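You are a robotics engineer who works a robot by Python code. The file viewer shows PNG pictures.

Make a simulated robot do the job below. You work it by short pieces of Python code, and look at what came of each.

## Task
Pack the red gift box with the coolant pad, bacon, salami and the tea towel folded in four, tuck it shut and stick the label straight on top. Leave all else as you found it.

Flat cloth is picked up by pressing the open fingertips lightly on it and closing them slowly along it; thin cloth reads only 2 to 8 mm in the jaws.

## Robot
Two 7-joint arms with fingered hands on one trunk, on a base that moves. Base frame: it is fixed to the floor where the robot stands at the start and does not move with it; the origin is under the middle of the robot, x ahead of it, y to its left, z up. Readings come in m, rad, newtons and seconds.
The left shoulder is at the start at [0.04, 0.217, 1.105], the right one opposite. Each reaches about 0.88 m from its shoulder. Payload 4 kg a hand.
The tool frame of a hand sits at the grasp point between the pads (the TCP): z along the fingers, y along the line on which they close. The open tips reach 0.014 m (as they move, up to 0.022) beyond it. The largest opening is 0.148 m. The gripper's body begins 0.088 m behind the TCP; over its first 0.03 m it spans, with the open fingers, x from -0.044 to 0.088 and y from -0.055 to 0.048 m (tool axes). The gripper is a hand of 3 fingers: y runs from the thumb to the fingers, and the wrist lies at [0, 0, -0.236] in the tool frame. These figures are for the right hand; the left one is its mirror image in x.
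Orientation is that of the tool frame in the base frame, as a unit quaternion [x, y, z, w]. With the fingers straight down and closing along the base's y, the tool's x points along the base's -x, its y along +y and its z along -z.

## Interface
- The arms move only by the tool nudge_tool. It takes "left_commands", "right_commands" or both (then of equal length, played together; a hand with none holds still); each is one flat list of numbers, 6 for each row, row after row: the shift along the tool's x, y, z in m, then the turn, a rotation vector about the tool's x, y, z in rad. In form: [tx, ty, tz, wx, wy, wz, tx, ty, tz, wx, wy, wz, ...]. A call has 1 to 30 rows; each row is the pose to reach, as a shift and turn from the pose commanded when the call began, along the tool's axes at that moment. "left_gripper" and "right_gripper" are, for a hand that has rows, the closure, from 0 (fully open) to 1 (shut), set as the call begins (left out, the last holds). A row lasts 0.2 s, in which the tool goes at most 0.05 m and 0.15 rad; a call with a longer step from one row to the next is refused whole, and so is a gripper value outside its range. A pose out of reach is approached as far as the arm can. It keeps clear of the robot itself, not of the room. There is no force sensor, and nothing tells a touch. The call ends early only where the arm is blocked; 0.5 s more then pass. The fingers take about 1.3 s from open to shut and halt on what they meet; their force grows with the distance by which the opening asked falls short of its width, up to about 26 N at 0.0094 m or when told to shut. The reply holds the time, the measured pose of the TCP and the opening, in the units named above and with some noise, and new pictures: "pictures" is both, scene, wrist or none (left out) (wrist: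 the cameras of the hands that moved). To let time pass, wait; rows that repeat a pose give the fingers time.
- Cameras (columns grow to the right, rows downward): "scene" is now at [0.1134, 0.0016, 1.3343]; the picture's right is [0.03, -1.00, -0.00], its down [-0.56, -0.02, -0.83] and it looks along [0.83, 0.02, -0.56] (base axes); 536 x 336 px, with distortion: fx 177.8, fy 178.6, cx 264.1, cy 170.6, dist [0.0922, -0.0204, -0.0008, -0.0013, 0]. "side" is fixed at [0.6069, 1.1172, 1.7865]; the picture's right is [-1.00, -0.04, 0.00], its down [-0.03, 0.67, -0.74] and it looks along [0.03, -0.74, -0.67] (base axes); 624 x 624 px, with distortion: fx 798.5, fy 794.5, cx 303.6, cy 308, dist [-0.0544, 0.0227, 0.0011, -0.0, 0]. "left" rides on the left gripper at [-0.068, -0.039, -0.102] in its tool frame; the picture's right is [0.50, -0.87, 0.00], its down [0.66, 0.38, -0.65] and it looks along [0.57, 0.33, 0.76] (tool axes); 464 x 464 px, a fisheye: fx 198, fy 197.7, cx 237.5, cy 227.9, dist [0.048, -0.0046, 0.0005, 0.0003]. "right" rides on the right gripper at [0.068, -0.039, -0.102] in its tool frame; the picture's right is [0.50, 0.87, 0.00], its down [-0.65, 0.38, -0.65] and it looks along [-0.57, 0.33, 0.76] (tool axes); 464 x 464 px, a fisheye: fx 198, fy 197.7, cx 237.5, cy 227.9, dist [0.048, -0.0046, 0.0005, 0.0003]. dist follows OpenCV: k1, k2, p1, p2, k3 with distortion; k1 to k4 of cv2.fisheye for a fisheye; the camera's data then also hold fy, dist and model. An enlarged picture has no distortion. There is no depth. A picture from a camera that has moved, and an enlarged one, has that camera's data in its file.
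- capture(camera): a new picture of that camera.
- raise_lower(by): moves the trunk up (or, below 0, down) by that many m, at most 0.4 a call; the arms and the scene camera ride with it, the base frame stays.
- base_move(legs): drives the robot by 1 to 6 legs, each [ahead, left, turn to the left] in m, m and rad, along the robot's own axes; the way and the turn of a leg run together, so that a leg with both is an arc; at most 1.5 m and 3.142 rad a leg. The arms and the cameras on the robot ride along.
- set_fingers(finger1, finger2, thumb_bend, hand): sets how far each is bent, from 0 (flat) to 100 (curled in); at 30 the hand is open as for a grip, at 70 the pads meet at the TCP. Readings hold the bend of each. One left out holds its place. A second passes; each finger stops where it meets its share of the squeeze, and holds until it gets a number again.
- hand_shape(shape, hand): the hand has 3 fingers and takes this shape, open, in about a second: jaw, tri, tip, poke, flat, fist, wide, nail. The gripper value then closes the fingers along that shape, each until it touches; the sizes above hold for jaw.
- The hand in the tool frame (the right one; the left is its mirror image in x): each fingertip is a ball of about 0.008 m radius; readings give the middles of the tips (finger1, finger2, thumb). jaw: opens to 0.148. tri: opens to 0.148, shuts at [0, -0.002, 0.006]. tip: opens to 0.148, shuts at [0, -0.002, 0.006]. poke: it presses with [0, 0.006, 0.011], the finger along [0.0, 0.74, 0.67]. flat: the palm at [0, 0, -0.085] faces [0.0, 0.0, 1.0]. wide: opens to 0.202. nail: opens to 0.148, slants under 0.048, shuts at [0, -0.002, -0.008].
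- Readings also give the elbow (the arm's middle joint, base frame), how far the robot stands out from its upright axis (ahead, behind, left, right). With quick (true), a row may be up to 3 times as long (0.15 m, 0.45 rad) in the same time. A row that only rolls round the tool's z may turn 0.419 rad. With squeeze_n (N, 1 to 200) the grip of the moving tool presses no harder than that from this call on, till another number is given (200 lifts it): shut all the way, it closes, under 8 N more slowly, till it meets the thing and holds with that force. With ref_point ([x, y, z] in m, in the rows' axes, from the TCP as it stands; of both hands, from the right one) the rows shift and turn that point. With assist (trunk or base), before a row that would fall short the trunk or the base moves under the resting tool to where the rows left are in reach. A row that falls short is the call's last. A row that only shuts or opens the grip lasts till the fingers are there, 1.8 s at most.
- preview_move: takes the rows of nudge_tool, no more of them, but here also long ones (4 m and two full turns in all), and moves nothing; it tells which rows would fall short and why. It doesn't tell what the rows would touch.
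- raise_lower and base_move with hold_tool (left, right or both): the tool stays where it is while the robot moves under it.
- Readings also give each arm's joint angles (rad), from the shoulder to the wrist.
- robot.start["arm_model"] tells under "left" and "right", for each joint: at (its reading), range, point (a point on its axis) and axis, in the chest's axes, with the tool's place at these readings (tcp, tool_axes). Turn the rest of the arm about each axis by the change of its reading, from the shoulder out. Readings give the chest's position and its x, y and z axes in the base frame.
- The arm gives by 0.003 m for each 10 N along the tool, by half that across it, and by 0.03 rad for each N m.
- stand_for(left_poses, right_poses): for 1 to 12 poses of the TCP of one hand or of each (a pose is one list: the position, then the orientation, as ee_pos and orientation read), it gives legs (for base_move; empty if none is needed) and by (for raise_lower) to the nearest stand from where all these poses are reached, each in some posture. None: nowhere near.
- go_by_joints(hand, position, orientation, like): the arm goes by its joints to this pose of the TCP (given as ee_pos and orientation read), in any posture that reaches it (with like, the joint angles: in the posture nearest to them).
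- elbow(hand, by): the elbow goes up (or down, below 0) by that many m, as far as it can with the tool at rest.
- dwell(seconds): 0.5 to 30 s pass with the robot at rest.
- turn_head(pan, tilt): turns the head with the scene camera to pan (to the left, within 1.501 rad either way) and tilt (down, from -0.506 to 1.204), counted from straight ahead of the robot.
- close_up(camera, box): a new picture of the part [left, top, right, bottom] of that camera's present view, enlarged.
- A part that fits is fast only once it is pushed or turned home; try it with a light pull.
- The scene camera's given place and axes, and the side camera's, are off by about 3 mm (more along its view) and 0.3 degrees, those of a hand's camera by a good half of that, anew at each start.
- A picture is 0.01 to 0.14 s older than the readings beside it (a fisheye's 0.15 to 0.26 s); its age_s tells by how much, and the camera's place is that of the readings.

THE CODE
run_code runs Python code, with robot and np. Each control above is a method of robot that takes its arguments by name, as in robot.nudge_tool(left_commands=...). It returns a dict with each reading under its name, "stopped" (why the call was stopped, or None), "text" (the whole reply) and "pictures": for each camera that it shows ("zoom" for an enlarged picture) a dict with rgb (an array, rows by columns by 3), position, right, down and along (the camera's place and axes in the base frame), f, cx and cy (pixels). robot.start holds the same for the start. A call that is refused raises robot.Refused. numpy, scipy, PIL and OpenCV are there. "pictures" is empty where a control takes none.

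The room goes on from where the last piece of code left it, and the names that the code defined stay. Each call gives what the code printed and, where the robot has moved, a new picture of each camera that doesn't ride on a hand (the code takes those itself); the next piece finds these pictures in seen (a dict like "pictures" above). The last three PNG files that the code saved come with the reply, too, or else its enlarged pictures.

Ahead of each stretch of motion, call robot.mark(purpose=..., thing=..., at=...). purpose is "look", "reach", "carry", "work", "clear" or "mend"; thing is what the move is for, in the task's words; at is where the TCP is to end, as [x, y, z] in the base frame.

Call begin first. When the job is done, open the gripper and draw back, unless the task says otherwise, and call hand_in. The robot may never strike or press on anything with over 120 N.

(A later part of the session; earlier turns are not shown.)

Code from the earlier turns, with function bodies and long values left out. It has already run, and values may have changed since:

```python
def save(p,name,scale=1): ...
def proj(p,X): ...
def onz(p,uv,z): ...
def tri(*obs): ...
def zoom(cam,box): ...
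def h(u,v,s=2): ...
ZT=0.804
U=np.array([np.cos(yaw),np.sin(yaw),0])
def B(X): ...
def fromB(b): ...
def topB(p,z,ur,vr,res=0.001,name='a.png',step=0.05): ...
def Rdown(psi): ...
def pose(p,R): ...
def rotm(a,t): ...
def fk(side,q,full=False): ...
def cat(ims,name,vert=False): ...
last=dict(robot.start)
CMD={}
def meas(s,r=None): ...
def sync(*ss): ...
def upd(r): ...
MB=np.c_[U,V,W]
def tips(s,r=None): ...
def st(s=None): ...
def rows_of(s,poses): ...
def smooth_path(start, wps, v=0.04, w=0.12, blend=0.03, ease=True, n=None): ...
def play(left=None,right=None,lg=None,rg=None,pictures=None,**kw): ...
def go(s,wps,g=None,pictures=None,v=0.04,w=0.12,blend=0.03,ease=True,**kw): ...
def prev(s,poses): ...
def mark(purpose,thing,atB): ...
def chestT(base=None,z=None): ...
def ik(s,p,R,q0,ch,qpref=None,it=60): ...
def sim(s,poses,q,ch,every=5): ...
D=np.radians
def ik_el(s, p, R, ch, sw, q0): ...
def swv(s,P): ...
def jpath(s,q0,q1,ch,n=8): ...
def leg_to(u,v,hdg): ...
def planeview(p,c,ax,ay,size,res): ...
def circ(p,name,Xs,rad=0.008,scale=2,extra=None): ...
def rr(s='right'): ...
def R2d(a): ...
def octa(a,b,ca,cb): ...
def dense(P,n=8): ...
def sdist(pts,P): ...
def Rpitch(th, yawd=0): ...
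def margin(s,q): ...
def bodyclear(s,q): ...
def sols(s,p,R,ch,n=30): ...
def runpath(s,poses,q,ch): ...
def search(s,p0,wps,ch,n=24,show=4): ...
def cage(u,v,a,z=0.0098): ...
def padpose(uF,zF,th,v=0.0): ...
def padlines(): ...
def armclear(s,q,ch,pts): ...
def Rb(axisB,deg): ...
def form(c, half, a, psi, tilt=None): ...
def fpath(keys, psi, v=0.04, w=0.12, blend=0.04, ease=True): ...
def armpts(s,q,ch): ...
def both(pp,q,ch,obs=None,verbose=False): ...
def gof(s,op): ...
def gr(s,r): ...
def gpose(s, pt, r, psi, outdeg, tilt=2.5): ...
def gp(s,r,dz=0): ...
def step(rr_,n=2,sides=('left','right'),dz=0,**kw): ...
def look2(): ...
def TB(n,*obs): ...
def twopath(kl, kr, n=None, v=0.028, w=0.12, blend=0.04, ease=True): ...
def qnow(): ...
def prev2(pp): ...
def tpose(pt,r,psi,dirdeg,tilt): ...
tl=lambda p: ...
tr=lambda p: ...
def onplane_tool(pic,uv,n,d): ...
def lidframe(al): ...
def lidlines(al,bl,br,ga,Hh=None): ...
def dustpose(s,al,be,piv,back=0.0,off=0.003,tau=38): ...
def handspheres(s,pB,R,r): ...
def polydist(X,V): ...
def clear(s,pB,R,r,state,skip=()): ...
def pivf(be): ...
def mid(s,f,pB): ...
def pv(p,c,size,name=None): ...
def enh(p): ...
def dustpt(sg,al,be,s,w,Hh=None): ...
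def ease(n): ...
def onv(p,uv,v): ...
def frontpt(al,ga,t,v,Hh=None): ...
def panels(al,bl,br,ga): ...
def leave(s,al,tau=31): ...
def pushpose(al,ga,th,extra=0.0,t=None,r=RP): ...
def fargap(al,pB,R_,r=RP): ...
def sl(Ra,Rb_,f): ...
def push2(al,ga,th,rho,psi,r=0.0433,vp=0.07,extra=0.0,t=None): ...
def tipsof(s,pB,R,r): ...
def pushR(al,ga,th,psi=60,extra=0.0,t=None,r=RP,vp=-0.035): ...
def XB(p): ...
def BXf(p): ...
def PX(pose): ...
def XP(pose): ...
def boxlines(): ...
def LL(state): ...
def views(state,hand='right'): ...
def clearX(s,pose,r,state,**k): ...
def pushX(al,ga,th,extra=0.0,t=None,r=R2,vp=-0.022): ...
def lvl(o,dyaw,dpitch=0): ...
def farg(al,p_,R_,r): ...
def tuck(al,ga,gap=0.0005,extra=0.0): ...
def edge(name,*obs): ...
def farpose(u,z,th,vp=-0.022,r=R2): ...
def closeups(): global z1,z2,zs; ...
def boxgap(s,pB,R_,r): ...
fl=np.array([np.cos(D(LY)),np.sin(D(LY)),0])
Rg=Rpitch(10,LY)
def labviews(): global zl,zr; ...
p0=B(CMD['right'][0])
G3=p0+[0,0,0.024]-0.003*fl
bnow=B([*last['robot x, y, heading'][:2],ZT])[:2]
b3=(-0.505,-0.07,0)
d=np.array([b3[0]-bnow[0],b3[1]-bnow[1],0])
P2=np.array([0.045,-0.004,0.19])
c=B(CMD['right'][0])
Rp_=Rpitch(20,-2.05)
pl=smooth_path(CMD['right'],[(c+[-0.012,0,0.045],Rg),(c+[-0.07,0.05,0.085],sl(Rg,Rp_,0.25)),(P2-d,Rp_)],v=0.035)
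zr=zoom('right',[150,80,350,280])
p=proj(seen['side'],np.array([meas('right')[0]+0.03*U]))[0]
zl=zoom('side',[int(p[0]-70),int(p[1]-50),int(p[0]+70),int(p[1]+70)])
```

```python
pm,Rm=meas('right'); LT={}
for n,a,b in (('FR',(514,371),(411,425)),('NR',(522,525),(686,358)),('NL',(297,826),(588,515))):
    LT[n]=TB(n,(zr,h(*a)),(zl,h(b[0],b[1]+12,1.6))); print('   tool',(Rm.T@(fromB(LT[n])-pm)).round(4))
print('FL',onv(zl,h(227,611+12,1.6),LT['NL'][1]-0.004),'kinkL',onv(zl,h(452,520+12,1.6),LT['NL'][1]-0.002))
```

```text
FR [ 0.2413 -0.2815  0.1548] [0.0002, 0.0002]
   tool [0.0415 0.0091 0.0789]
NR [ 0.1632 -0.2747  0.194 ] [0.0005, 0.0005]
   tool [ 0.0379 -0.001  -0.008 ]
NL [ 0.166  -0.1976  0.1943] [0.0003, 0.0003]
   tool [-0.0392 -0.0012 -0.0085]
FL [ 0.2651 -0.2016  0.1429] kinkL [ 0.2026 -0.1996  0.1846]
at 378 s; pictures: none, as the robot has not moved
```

```python
mark('carry','label',P2)
r=upd(robot.base_move(legs=[leg_to(*b3)])); sync(); st()
zs=zoom('side',[210,220,410,430]); save(zs,'a.png',2)
pr=robot.capture(camera='right')['pictures']['right']; save(pr,'b.png',2)
zc=zoom('scene',[190,160,330,270]); save(zc,'c.png',2)
```

```text
left tcpB [0.0461 0.2753 0.2434] err [0. 0. 0.] rot [0. 0. 0.] w 0.0358 jaw [60.0, 60.0, 60.0] q [1.424, 1.173, -1.909, 2.353, 0.03, -1.744, 1.904] elb [-0.2996  0.4724  0.3189]
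   tips [[0.0563, 0.2514, 0.245], [0.0484, 0.2895, 0.2666], [0.0511, 0.2892, 0.2212]]
right tcpB [ 0.0488 -0.0085  0.1886] err [0. 0. 0.] rot [0. 0. 0.] w 0.0022 wide [71.0, 71.0, 68.0] q [1.426, 0.035, -1.7, 1.97, 1.201, -2.508, -0.365] elb [-0.1043 -0.27    0.2954]
   tips [[0.052, -0.0142, 0.1847], [0.0527, -0.0039, 0.1845], [0.0577, -0.0081, 0.1958]]
t 381.1 base [-0.5086 -0.0701] 0.0 chest z 1.1559 stopped None
at 381 s; pictures: scene, side, a.png, b.png, c.png
```

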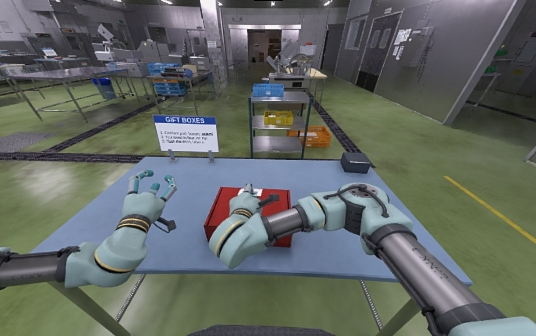

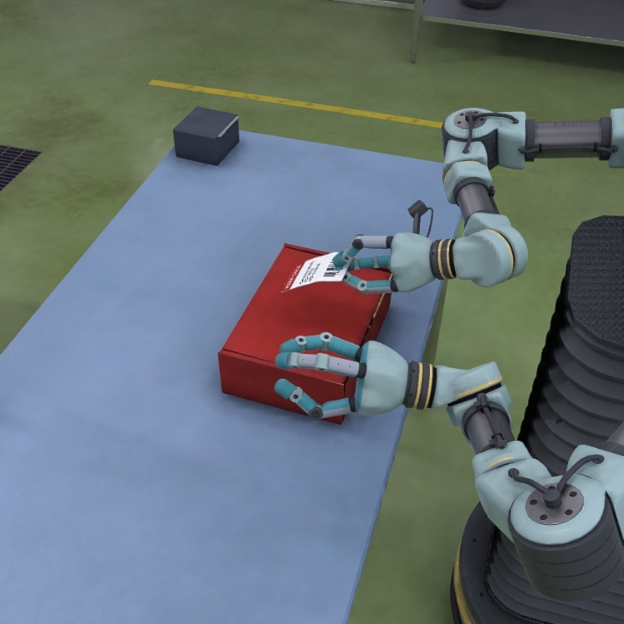

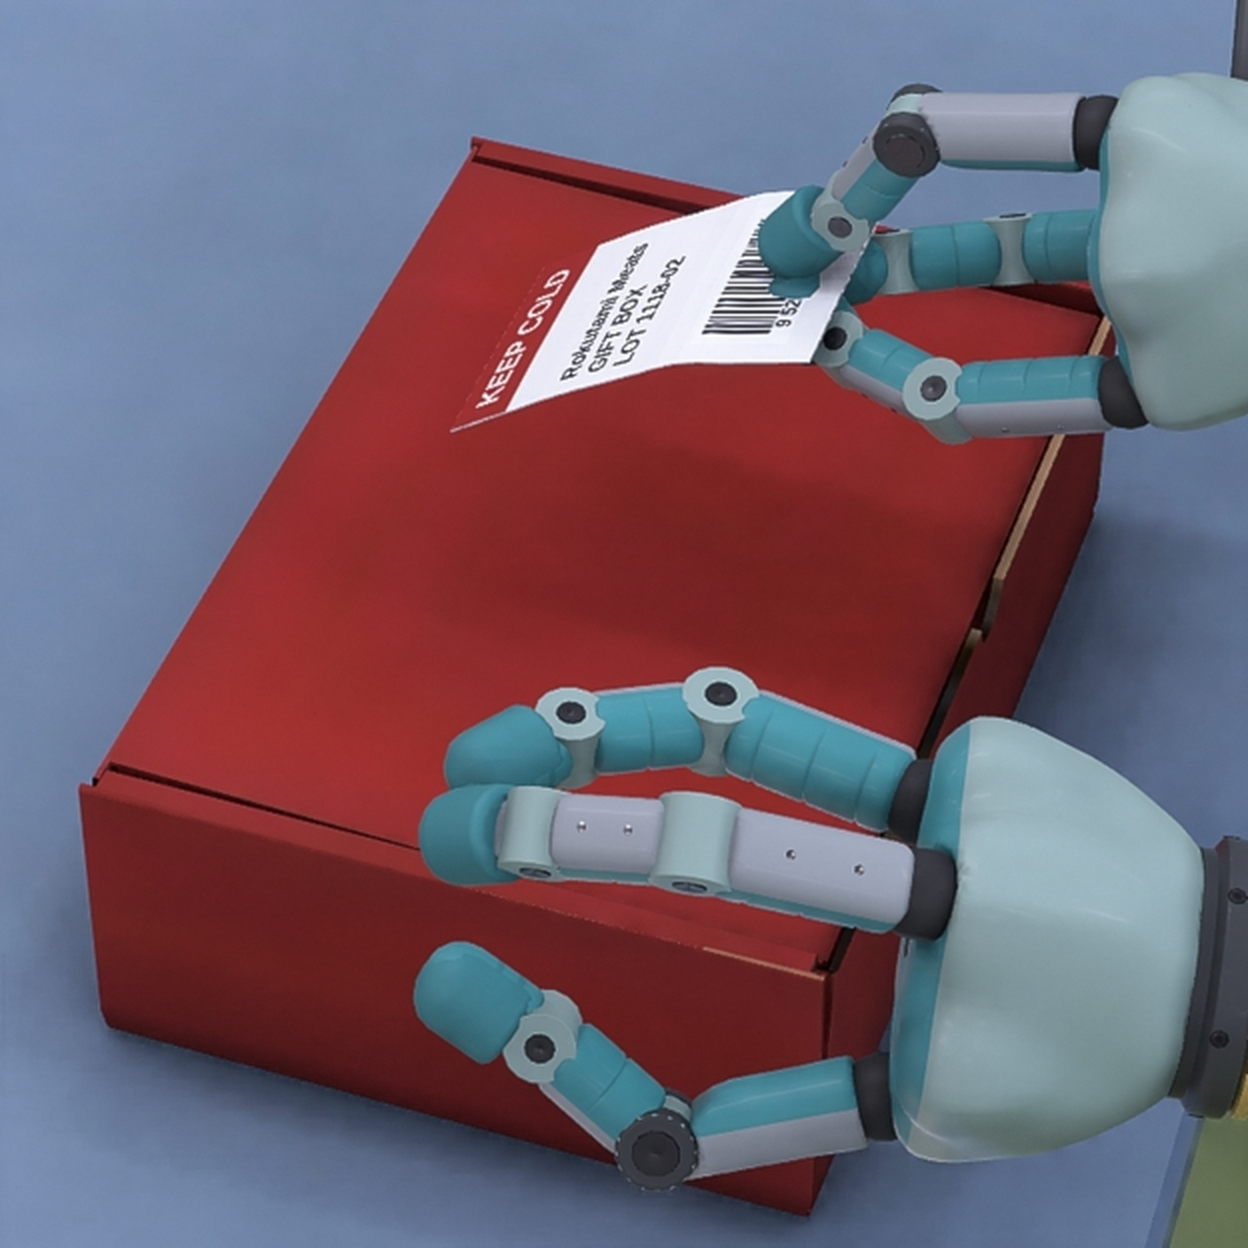

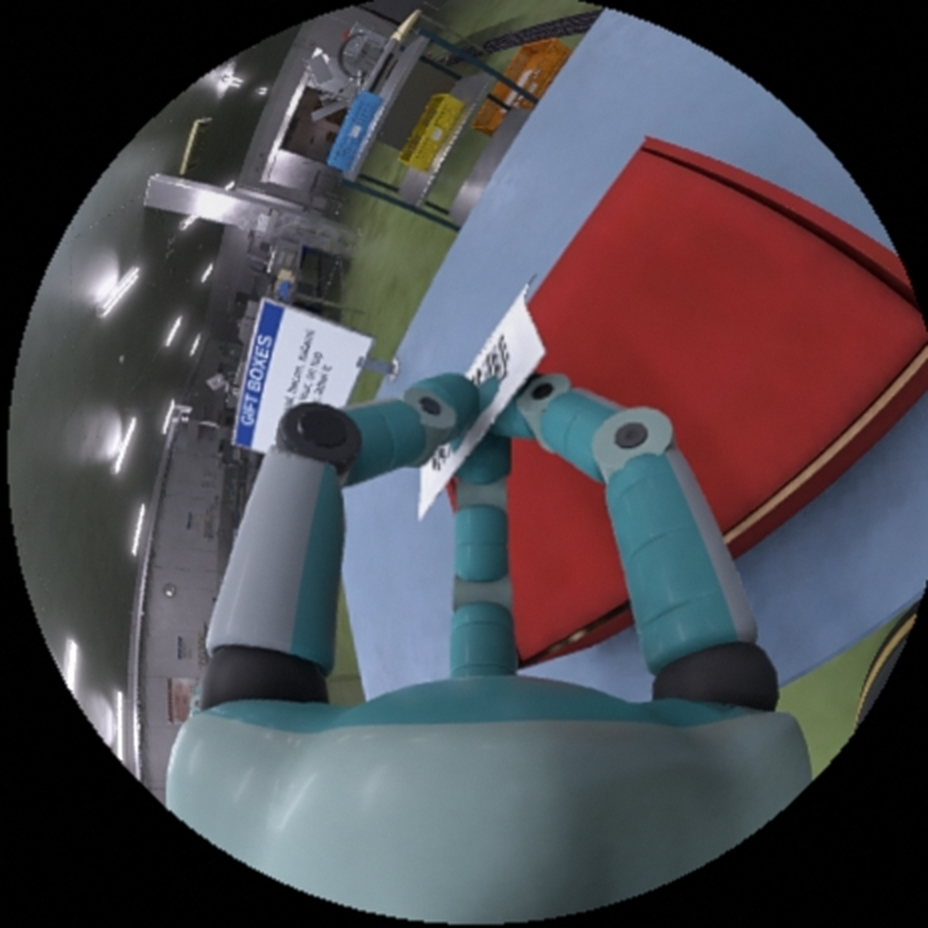

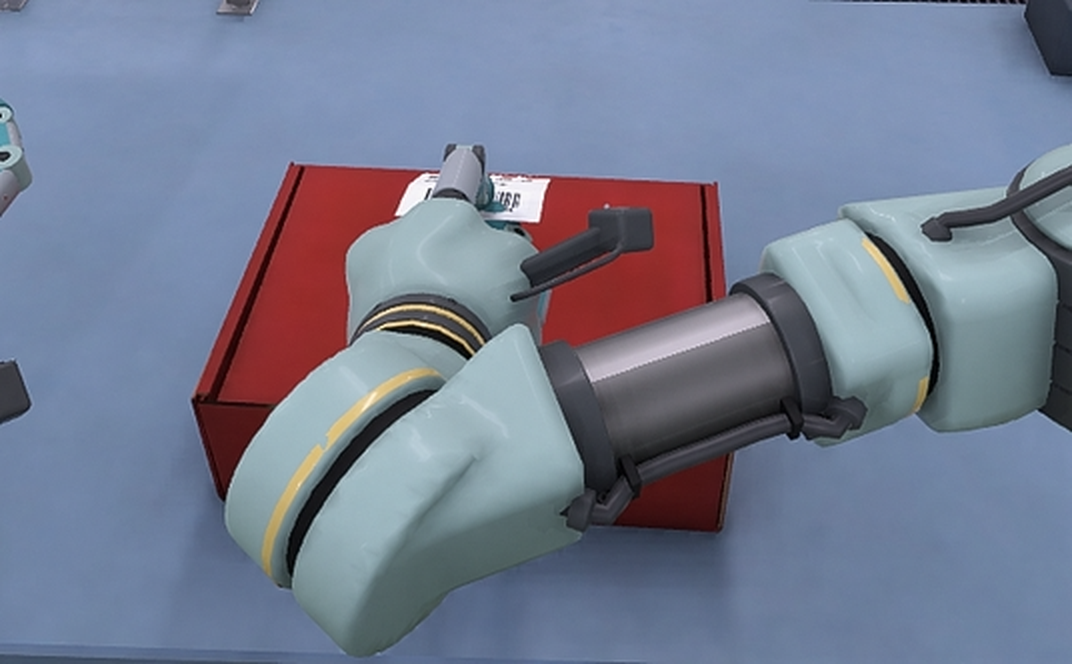

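```python
zr1=zoom('right',[240,50,400,210]); save(zr1,'a.png',2)
zr2=zoom('right',[340,140,464,290]); save(zr2,'b.png',2)
zs2=zoom('side',[272,238,362,298]); save(zs2,'c.png',2)
```

```text
at 381 s; pictures: a.png, b.png, c.png
```

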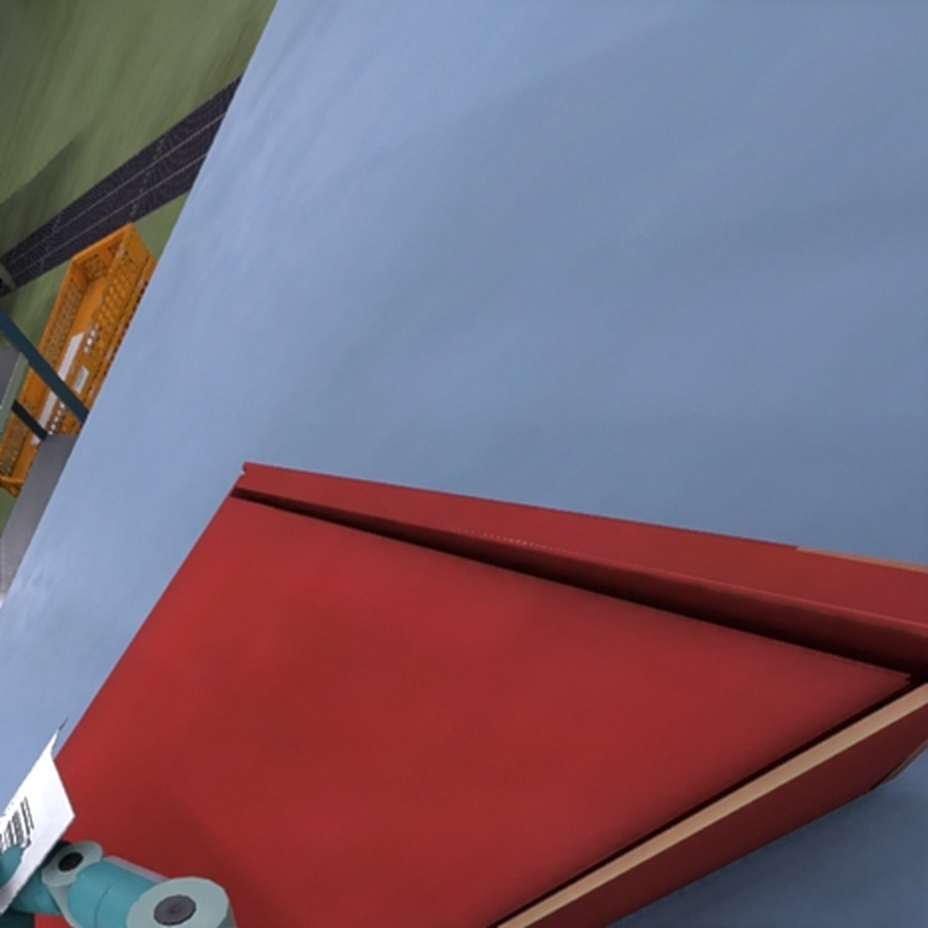

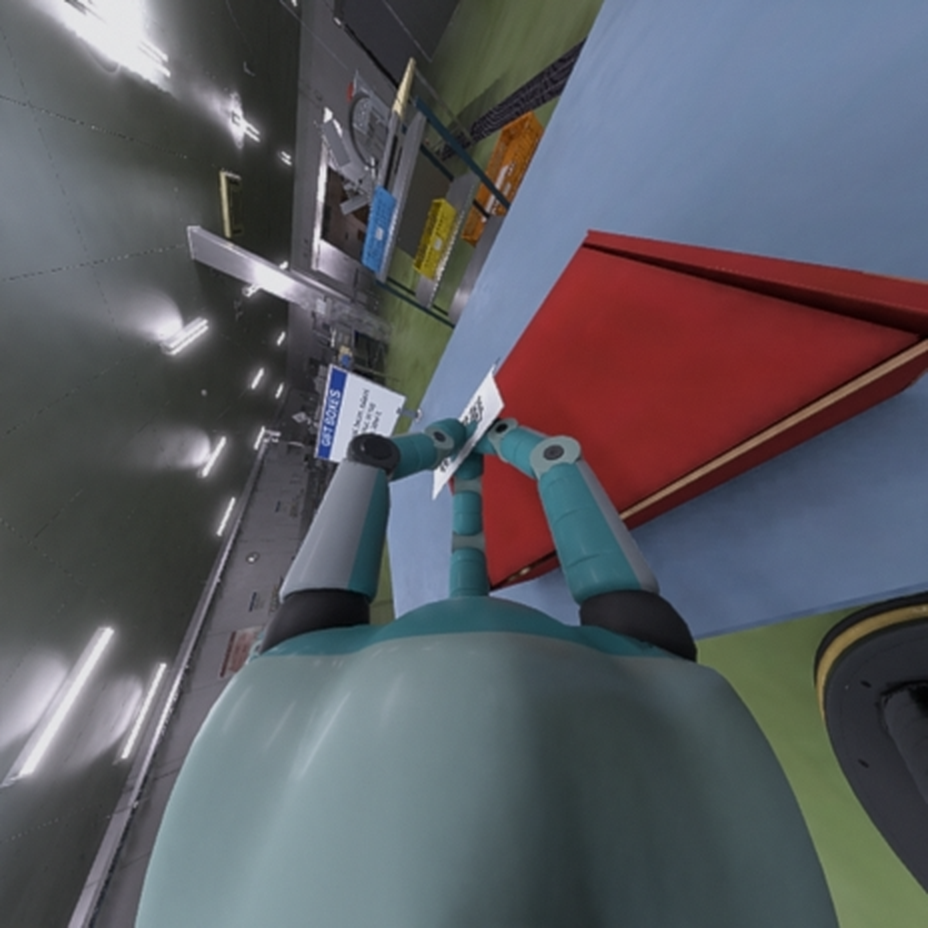

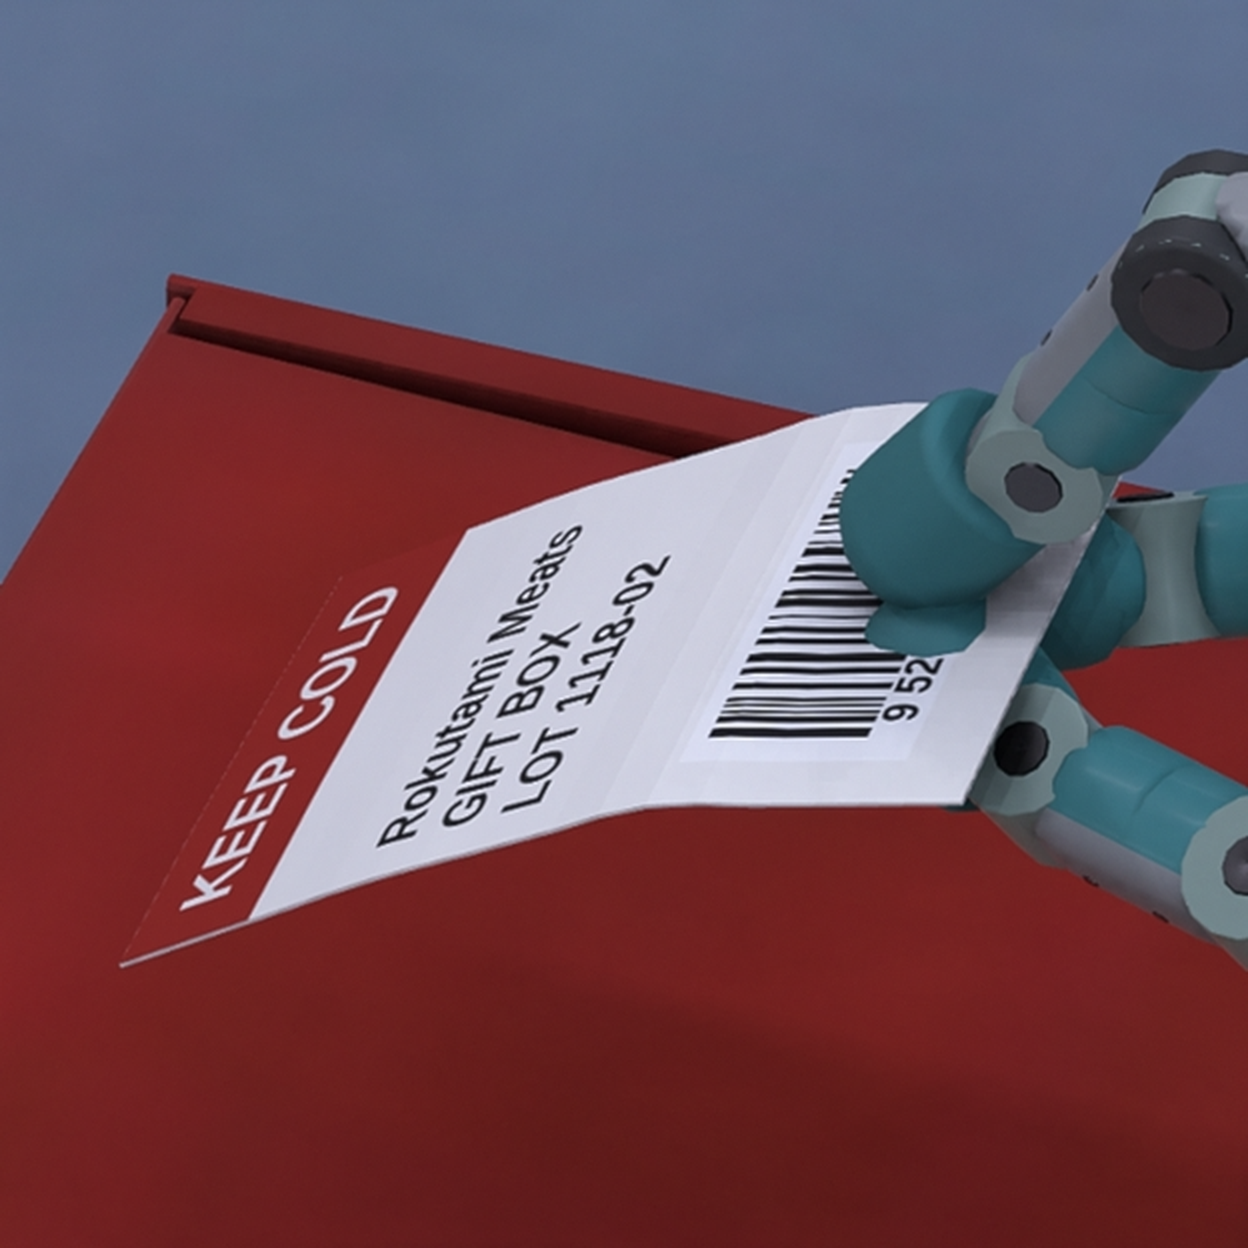

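```python
def dirdeg(p,a,b,z,ref):
    A=B(onz(p,a,ZT+z));Bq=B(onz(p,b,ZT+z)); d=Bq-A; an=(np.degrees(np.arctan2(d[1],d[0]))+45)%90-45; print(ref,A.round(4),Bq.round(4),'%.2f'%an); return A,Bq
TB('RR corner',(zr1,h(245,463)),(zs2,h(173,275)))
dirdeg(zr1,h(245,463),h(920,565),0.091,'hand: right wall')
dirdeg(zr1,h(232,493),h(60,752),0.090,'hand: far edge')
dirdeg(zr1,h(925,685),h(497,925),0.089,'hand: front rim inner')
dirdeg(zc,h(291,163),h(718,183),0.0935,'scene: far corners')
dirdeg(zc,h(291,163),h(193,400),0.0935,'scene: left wall')
dirdeg(zc,h(397,216),h(541,222),0.193,'scene: label near edge')
dirdeg(zs2,h(250,919),h(468,529),0.150,'side: label band')
dirdeg(zs2,h(173,275),h(800,412),0.0935,'side: right wall')
dirdeg(zs,h(80,786),h(473,138),0.0935,'side: far corners')
pm,Rm=meas('right'); print('hand yaw',np.degrees(np.arctan2(*(MB.T@Rm)[[1,0],2])),'x axis',(MB.T@Rm)[:,0])
vL=B(pm)[1]+0.039
for n,uv in (('NL',(963,804)),('kink',(630,808)),('band',(250,919)),('FL',(121,964))): print(n,onv(zs2,h(*uv),vL+0.002*0).round(4))
print('NL by hand',B(pm+Rm@[-0.0392,-0.0012,-0.0085]))
```

```text
RR corner [ 0.1995 -0.1643  0.0889] [0.0011, 0.0011]
hand: right wall [ 0.1951 -0.1623  0.091 ] [ 0.0071 -0.1559  0.091 ] -1.95
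hand: far edge [ 0.1926 -0.1524  0.09  ] [ 0.1985 -0.0217  0.09  ] -2.58
hand: front rim inner [-0.0089 -0.1411  0.089 ] [-0.0058 -0.0765  0.089 ] -2.78
scene: far corners [0.2074 0.1389 0.0935] [ 0.1944 -0.1583  0.0935] -2.51
scene: left wall [0.2074 0.1389 0.0935] [0.0022 0.1453 0.0935] -1.79
scene: label near edge [0.0437 0.0315 0.193 ] [ 0.0412 -0.0442  0.193 ] -1.86
side: label band [0.1273 0.0225 0.15  ] [ 0.1245 -0.0535  0.15  ] -2.06
side: right wall [ 0.1982 -0.1602  0.0935] [ 0.1114 -0.1568  0.0935] -2.25
side: far corners [0.2089 0.1386 0.0935] [ 0.1983 -0.1596  0.0935] -2.04
hand yaw -1.8055626890079637 x axis [-0.0318 -0.9995 -0.0008]
NL [0.0414 0.0305 0.1954]
kink [0.0796 0.0305 0.1852]
band [0.1246 0.0305 0.1573]
FL [0.1403 0.0305 0.1464]
NL by hand [0.0424 0.0309 0.1927]
at 381 s; pictures: none, as the robot has not moved
```

```python
YB=-2.15; fb=np.array([np.cos(D(YB)),np.sin(D(YB)),0]); CL=np.array([0.1003,-0.0075,0])
ZL=0.089  # lid top at the far edge, arm frame
Fe=CL+0.057*fb+[0,0,ZL]
def labpose(sig,pitch,up=0.0):
    R_=Rpitch(pitch,YB+0.1); hg=Fe+0.0745*(-np.cos(D(sig))*fb+[0,0,np.sin(D(sig))])+[0,0,up]
    ne=hg+0.04*(-np.cos(D(pitch-5))*fb+[0,0,np.sin(D(pitch-5))])
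    return ne-MB.T@R_@np.array([-0.0006,-0.0011,-0.0082]),R_
print('now',B(pm),labpose(32,20,0.0545)[0])
wl=[labpose(32,20,0.025),labpose(32,20,0.004),labpose(26,21),labpose(19,22.5),labpose(12.5,24)]
for w in wl: print(w[0].round(4),boxgap('right',*w,0.008))
pl=smooth_path(CMD['right'],wl,n=10,blend=0.006)
print(runpath('right',pl,qnow()['right'],chestT())[:4]); prev('right',pl)
mark('carry','label',wl[-1][0])
r=play(right=pl); st('right')
def lidviews():
    global zs,pr,zc
    zs=zoom('side',[255,255,375,345]); save(zs,'a.png',2)
    pr=zoom('right',[150,60,370,280]); save(pr,'b.png',2)
    zc=zoom('scene',[200,175,300,240]); save(zc,'c.png',2)
lidviews()
```

```text
now [ 0.0488 -0.0085  0.1886] [ 0.0628 -0.0067  0.1895]
[ 0.0628 -0.0067  0.16  ] (0.045, 'link', 0.14)
[ 0.0628 -0.0067  0.139 ] (0.024, 'link', 0.119)
[ 0.0592 -0.0065  0.1287] (0.014, 'link', 0.109)
[ 0.0559 -0.0064  0.1211] (0.007, 'link', 0.102)
[ 0.0538 -0.0063  0.1138] (0.0, 'link', 0.095)
(0.41131120131606735, np.float64(0.056971201316067255), np.float64(0.0001590512430739061), np.float64(0.053110776210487674))
every row is in reach
right fingertips at the last pose, as now bent (base frame): [[0.594, 0.139, 0.915], [0.597, 0.148, 0.915], [0.6, 0.143, 0.925]]
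right tcpB [ 0.0523 -0.0055  0.1131] err [-0.0015  0.0008 -0.0007] rot [ 0.0054 -0.0011 -0.0005] w 0.0022 wide [71.0, 71.0, 68.0] q [1.349, 0.028, -1.812, 1.866, 1.026, -2.293, -0.433] elb [-0.1087 -0.264   0.2629]
   tips [[0.0552, -0.0112, 0.109], [0.056, -0.0009, 0.1087], [0.0617, -0.0051, 0.1197]]
t 383.4 base [-0.5086 -0.0701] 0.0 chest z 1.1559 stopped None
at 383 s; pictures: scene, side, a.png, b.png, c.png
```

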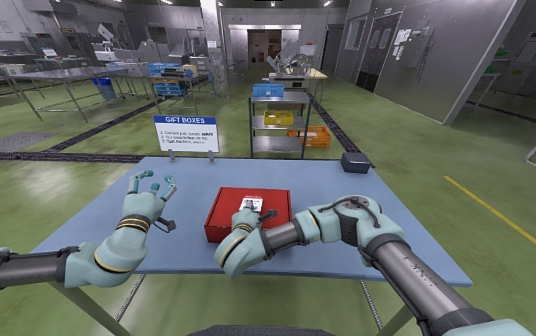

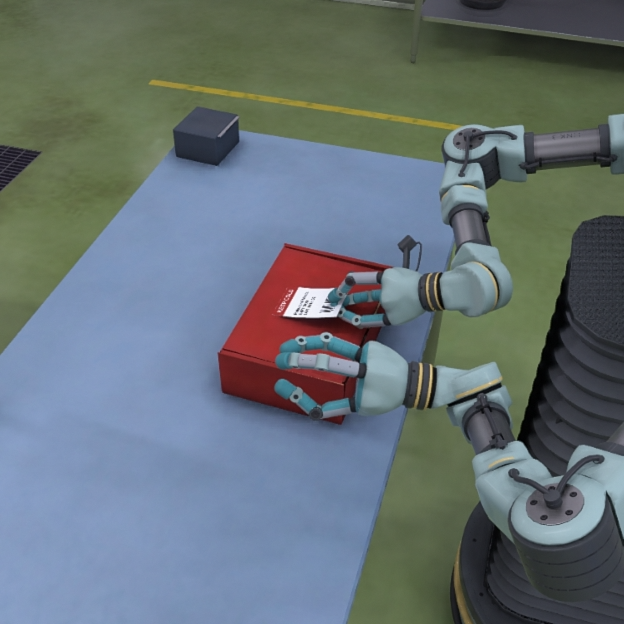

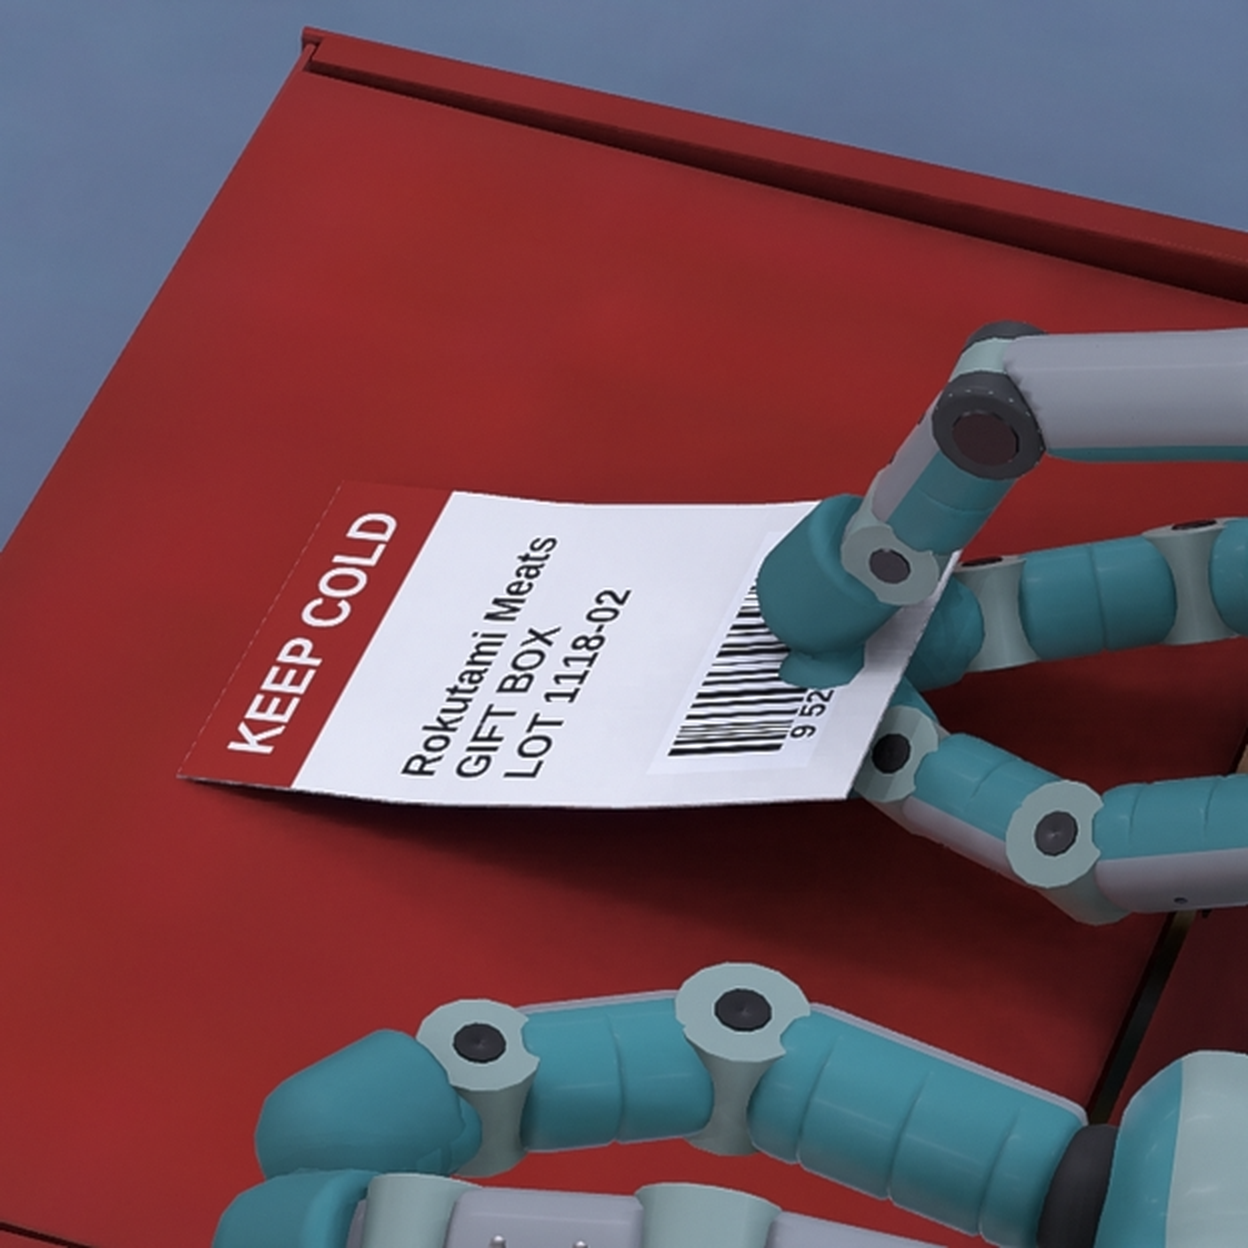

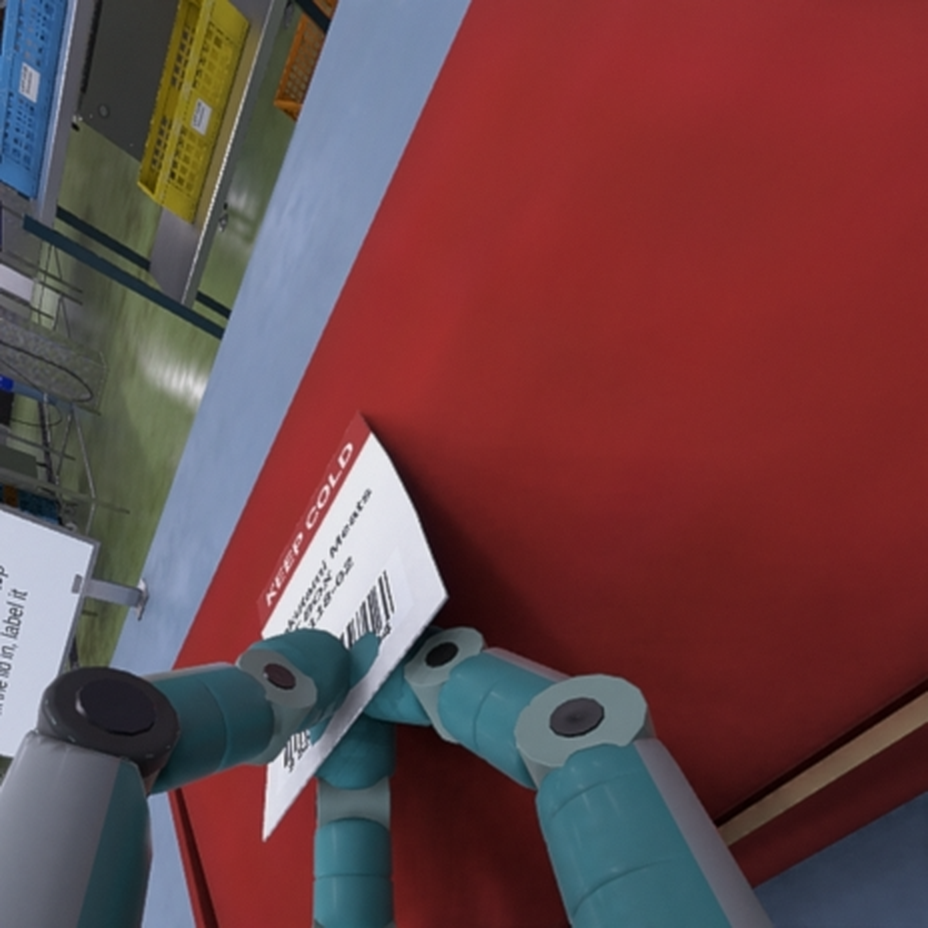

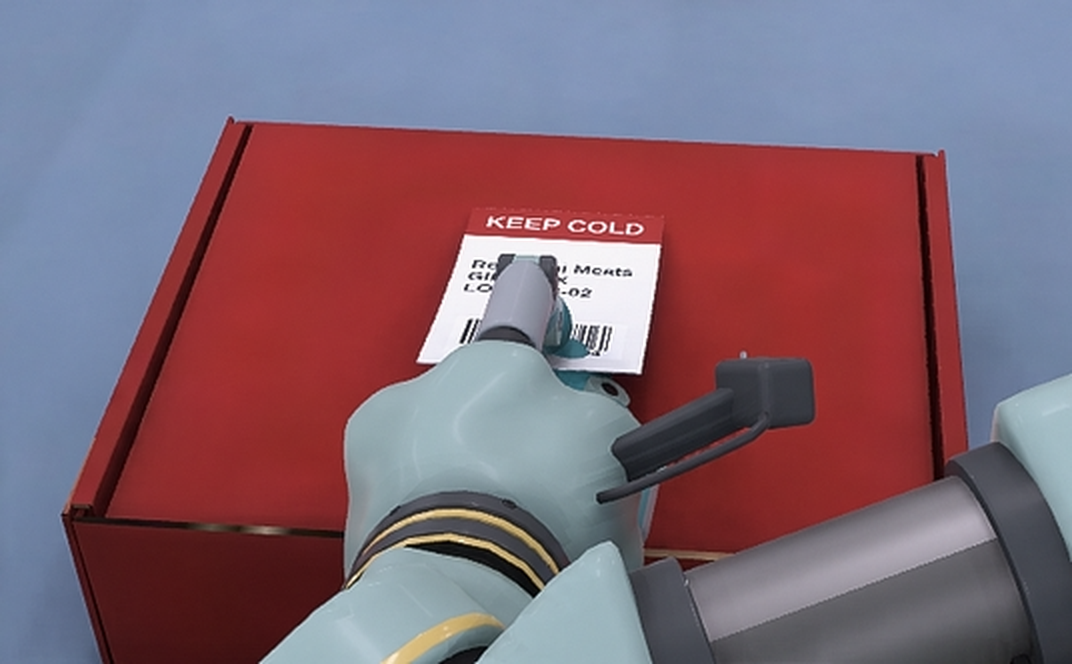

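```python
dirdeg(zs,h(178,776),h(341,482),0.0925,'side: far edge')
dirdeg(zs,h(293,787),h(453,492),0.094,'side: band')
dirdeg(zs,h(305,55),h(0,555),0.0935,'side: lid far edge')
dirdeg(zc,h(464,234),h(661,244),0.094,'scene: band')
dirdeg(zc,h(255,122),h(915,152),0.0935,'scene: lid far edge')
dirdeg(zc,h(417,362),h(641,374),0.118,'scene: near edge')
# left hand
def lpose(u,z,th=20,psi=180,r=0.026,dv=0.0):
    # u: place of the near pair of tips along the box, from the lid's centre
    Tm=rotm([0,0,1],D(YB))@rotm([0,1,0],-D(th))
    pair=CL+u*fb+[0,dv,z]
    return pair-Tm@np.array([-r/2,0,-0.006]), MB@Tm@MB.T@Rdown(D(psi))
L0=(B(CMD['left'][0]),CMD['left'][1]); print(L0[0])
for psi in (180,60):
  for th in (20,30):
    E_=lpose(0.044,0.103,th,psi); E1=lpose(0.044,0.135,th,psi)
    for mid in ((0.10,0.20,0.23,0.45),(0.12,0.16,0.21,0.55)):
        wl=[(np.array(mid[:3]),sl(L0[1],E_[1],mid[3])),(E1[0]+[0,0.025,0.01],sl(L0[1],E_[1],0.95)),E1,E_]
        pl=smooth_path(CMD['left'],wl,v=0.035,w=0.135,blend=0.02)
        m,j,E,bc,qs=runpath('left',pl,qnow()['left'],chestT()); qs=np.array(qs)
        aa=min(np.linalg.norm(armpts('left',x,chestT())[:,None]-armpts('right',qnow()['right'],chestT())[None],axis=2).min() for x in qs)
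        print(psi,th,mid,'n %d m %.2f j %.2f E %.3f body %.3f travel %.1f aa %.3f'%(len(pl),m,j,E,bc,np.abs(np.diff(qs,axis=0)).sum(),aa),qs[-1].round(2))
```

```text
side: far edge [0.1568 0.0293 0.0925] [ 0.1545 -0.0465  0.0925] -1.73
side: band [0.138  0.0278 0.094 ] [ 0.1356 -0.0479  0.094 ] -1.86
side: lid far edge [ 0.196  -0.1526  0.0935] [ 0.2015 -0.0114  0.0935] -2.22
scene: band [0.1395 0.0319 0.094 ] [ 0.1362 -0.0442  0.094 ] -2.52
scene: lid far edge [0.2055 0.1275 0.0935] [ 0.1943 -0.1459  0.0935] -2.34
scene: near edge [0.0499 0.0352 0.118 ] [ 0.0467 -0.0408  0.118 ] -2.42
[0.0461 0.2753 0.2434]
180 20 (0.1, 0.2, 0.23, 0.45) n 25 m 0.00 j 0.87 E 0.234 body 0.102 travel 14.7 aa 0.098 [ 2.   -0.   -2.57  1.25 -1.21  0.8   0.69]
180 20 (0.12, 0.16, 0.21, 0.55) n 25 m 0.00 j 0.74 E 0.221 body 0.101 travel 13.8 aa 0.098 [ 2.   -0.   -2.57  1.25 -1.21  0.8   0.69]
180 30 (0.1, 0.2, 0.23, 0.45) n 24 m 0.00 j 0.28 E 0.006 body 0.101 travel 11.0 aa 0.088 [ 2.04  0.02 -2.57  1.46  1.81 -0.65 -1.58]
180 30 (0.12, 0.16, 0.21, 0.55) n 24 m 0.00 j 0.28 E 0.007 body 0.101 travel 11.0 aa 0.088 [ 2.04  0.02 -2.57  1.46  1.81 -0.65 -1.58]
60 20 (0.1, 0.2, 0.23, 0.45) n 17 m 0.16 j 0.21 E 0.000 body 0.085 travel 6.1 aa 0.098 [ 1.35  0.22 -1.2   1.25  1.6  -1.92  2.55]
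60 20 (0.12, 0.16, 0.21, 0.55) n 17 m 0.17 j 0.21 E 0.000 body 0.082 travel 6.0 aa 0.098 [ 1.33  0.21 -1.17  1.25  1.58 -1.95  2.55]
60 30 (0.1, 0.2, 0.23, 0.45) n 17 m 0.17 j 0.19 E 0.000 body 0.085 travel 5.5 aa 0.088 [ 1.3   0.29 -1.23  1.46  1.41 -1.85  2.65]
60 30 (0.12, 0.16, 0.21, 0.55) n 17 m 0.17 j 0.19 E 0.000 body 0.082 travel 5.5 aa 0.088 [ 1.28  0.28 -1.2   1.46  1.4  -1.87  2.65]
at 383 s; pictures: none, as the robot has not moved
```

```python
E_=lpose(0.043,0.0968,20,60); E1=lpose(0.043,0.13,20,60); E2=lpose(0.043,0.106,20,60)
wl=[(np.array([0.11,0.19,0.225]),sl(L0[1],E_[1],0.48)),(E1[0]+[0,0.03,0.015],sl(L0[1],E_[1],0.95)),E1,E2]
pl=smooth_path(CMD['left'],wl,v=0.035,w=0.135,blend=0.02)
# finish with a slow last centimetre
pl=pl[:-1]+[(fromB(E2[0]*0.7+E_[0]*0.3),E_[1]),(fromB(E2[0]*0.25+E_[0]*0.75),E_[1]),(fromB(E_[0]),E_[1])]
XR,rr_,_=handspheres('right',B(CMD['right'][0]),CMD['right'][1],0.008)
for x in pl:
    XL,rl_,nm=handspheres('left',B(x[0]),x[1],0.026); dd=np.linalg.norm(XL[:,None]-XR[None],axis=2)-rl_[:,None]-rr_[None]
    print(B(x[0]).round(3),round(dd.min(),3),boxgap('left',B(x[0]),x[1],0.026))
t_=robot.preview_move(left_commands=rows_of('left',pl))['text']; print(t_)
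if 'every row' in t_:
    mark('work','label',E_[0])
    r=play(left=pl); st()
    lidviews(); save(robot.capture(camera='left')['pictures']['left'],'c.png',2)
```

```text
[0.049 0.271 0.242] 0.112 (0.08, 'cam', 0.143)
[0.056 0.261 0.24 ] 0.095 (0.074, 'cam', 0.151)
[0.066 0.249 0.238] 0.076 (0.075, 'cam', 0.163)
[0.075 0.236 0.235] 0.064 (0.083, 'cam', 0.176)
[0.085 0.224 0.232] 0.059 (0.095, 'cam', 0.18)
[0.094 0.211 0.23 ] 0.061 (0.098, 'link', 0.182)
[0.103 0.199 0.227] 0.071 (0.094, 'link', 0.185)
[0.112 0.182 0.222] 0.07 (0.092, 'link', 0.186)
[0.118 0.157 0.212] 0.063 (0.083, 'link', 0.178)
[0.125 0.132 0.201] 0.063 (0.074, 'tip', 0.169)
[0.131 0.107 0.191] 0.058 (0.066, 'tip', 0.161)
[0.138 0.081 0.18 ] 0.041 (0.057, 'tip', 0.152)
[0.144 0.056 0.17 ] 0.034 (0.049, 'tip', 0.144)
[0.151 0.03  0.159] 0.041 (0.041, 'tip', 0.136)
[0.153 0.003 0.146] 0.052 (0.03, 'tip', 0.125)
[ 0.153 -0.009  0.128] 0.044 (0.013, 'tip', 0.108)
[ 0.153 -0.009  0.113] 0.036 (-0.001, 'tip', 0.094)
[ 0.153 -0.009  0.109] 0.034 (-0.005, 'tip', 0.09)
[ 0.153 -0.009  0.107] 0.033 (-0.008, 'tip', 0.087)
every row is in reach
left fingertips at the last pose, as now bent (base frame): [[0.713, 0.107, 0.914], [0.685, 0.139, 0.901], [0.672, 0.096, 0.901]]
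left tcpB [ 0.1545 -0.0107  0.1091] err [ 0.001  -0.0012  0.0022] rot [-0.0011 -0.0007 -0.0006] w 0.0366 jaw [60.0, 60.0, 60.0] q [1.36, 0.232, -1.244, 1.276, 1.609, -1.892, 2.571] elb [-0.1056  0.201   0.29  ]
   tips [[0.1803, -0.0111, 0.1121], [0.1444, 0.0118, 0.0995], [0.1443, -0.0321, 0.101]]
right tcpB [ 0.0525 -0.0059  0.113 ] err [-0.0013  0.0005 -0.0008] rot [ 0.0046 -0.0004  0.0005] w 0.0022 wide [71.0, 71.0, 68.0] q [1.344, 0.024, -1.817, 1.862, 1.023, -2.293, -0.431] elb [-0.1082 -0.2681  0.2681]
   tips [[0.0554, -0.0116, 0.1089], [0.0562, -0.0013, 0.1086], [0.0619, -0.0055, 0.1196]]
t 387.4 base [-0.5086 -0.0701] 0.0 chest z 1.1585 stopped None
at 387 s; pictures: scene, side, a.png, b.png, c.png
```

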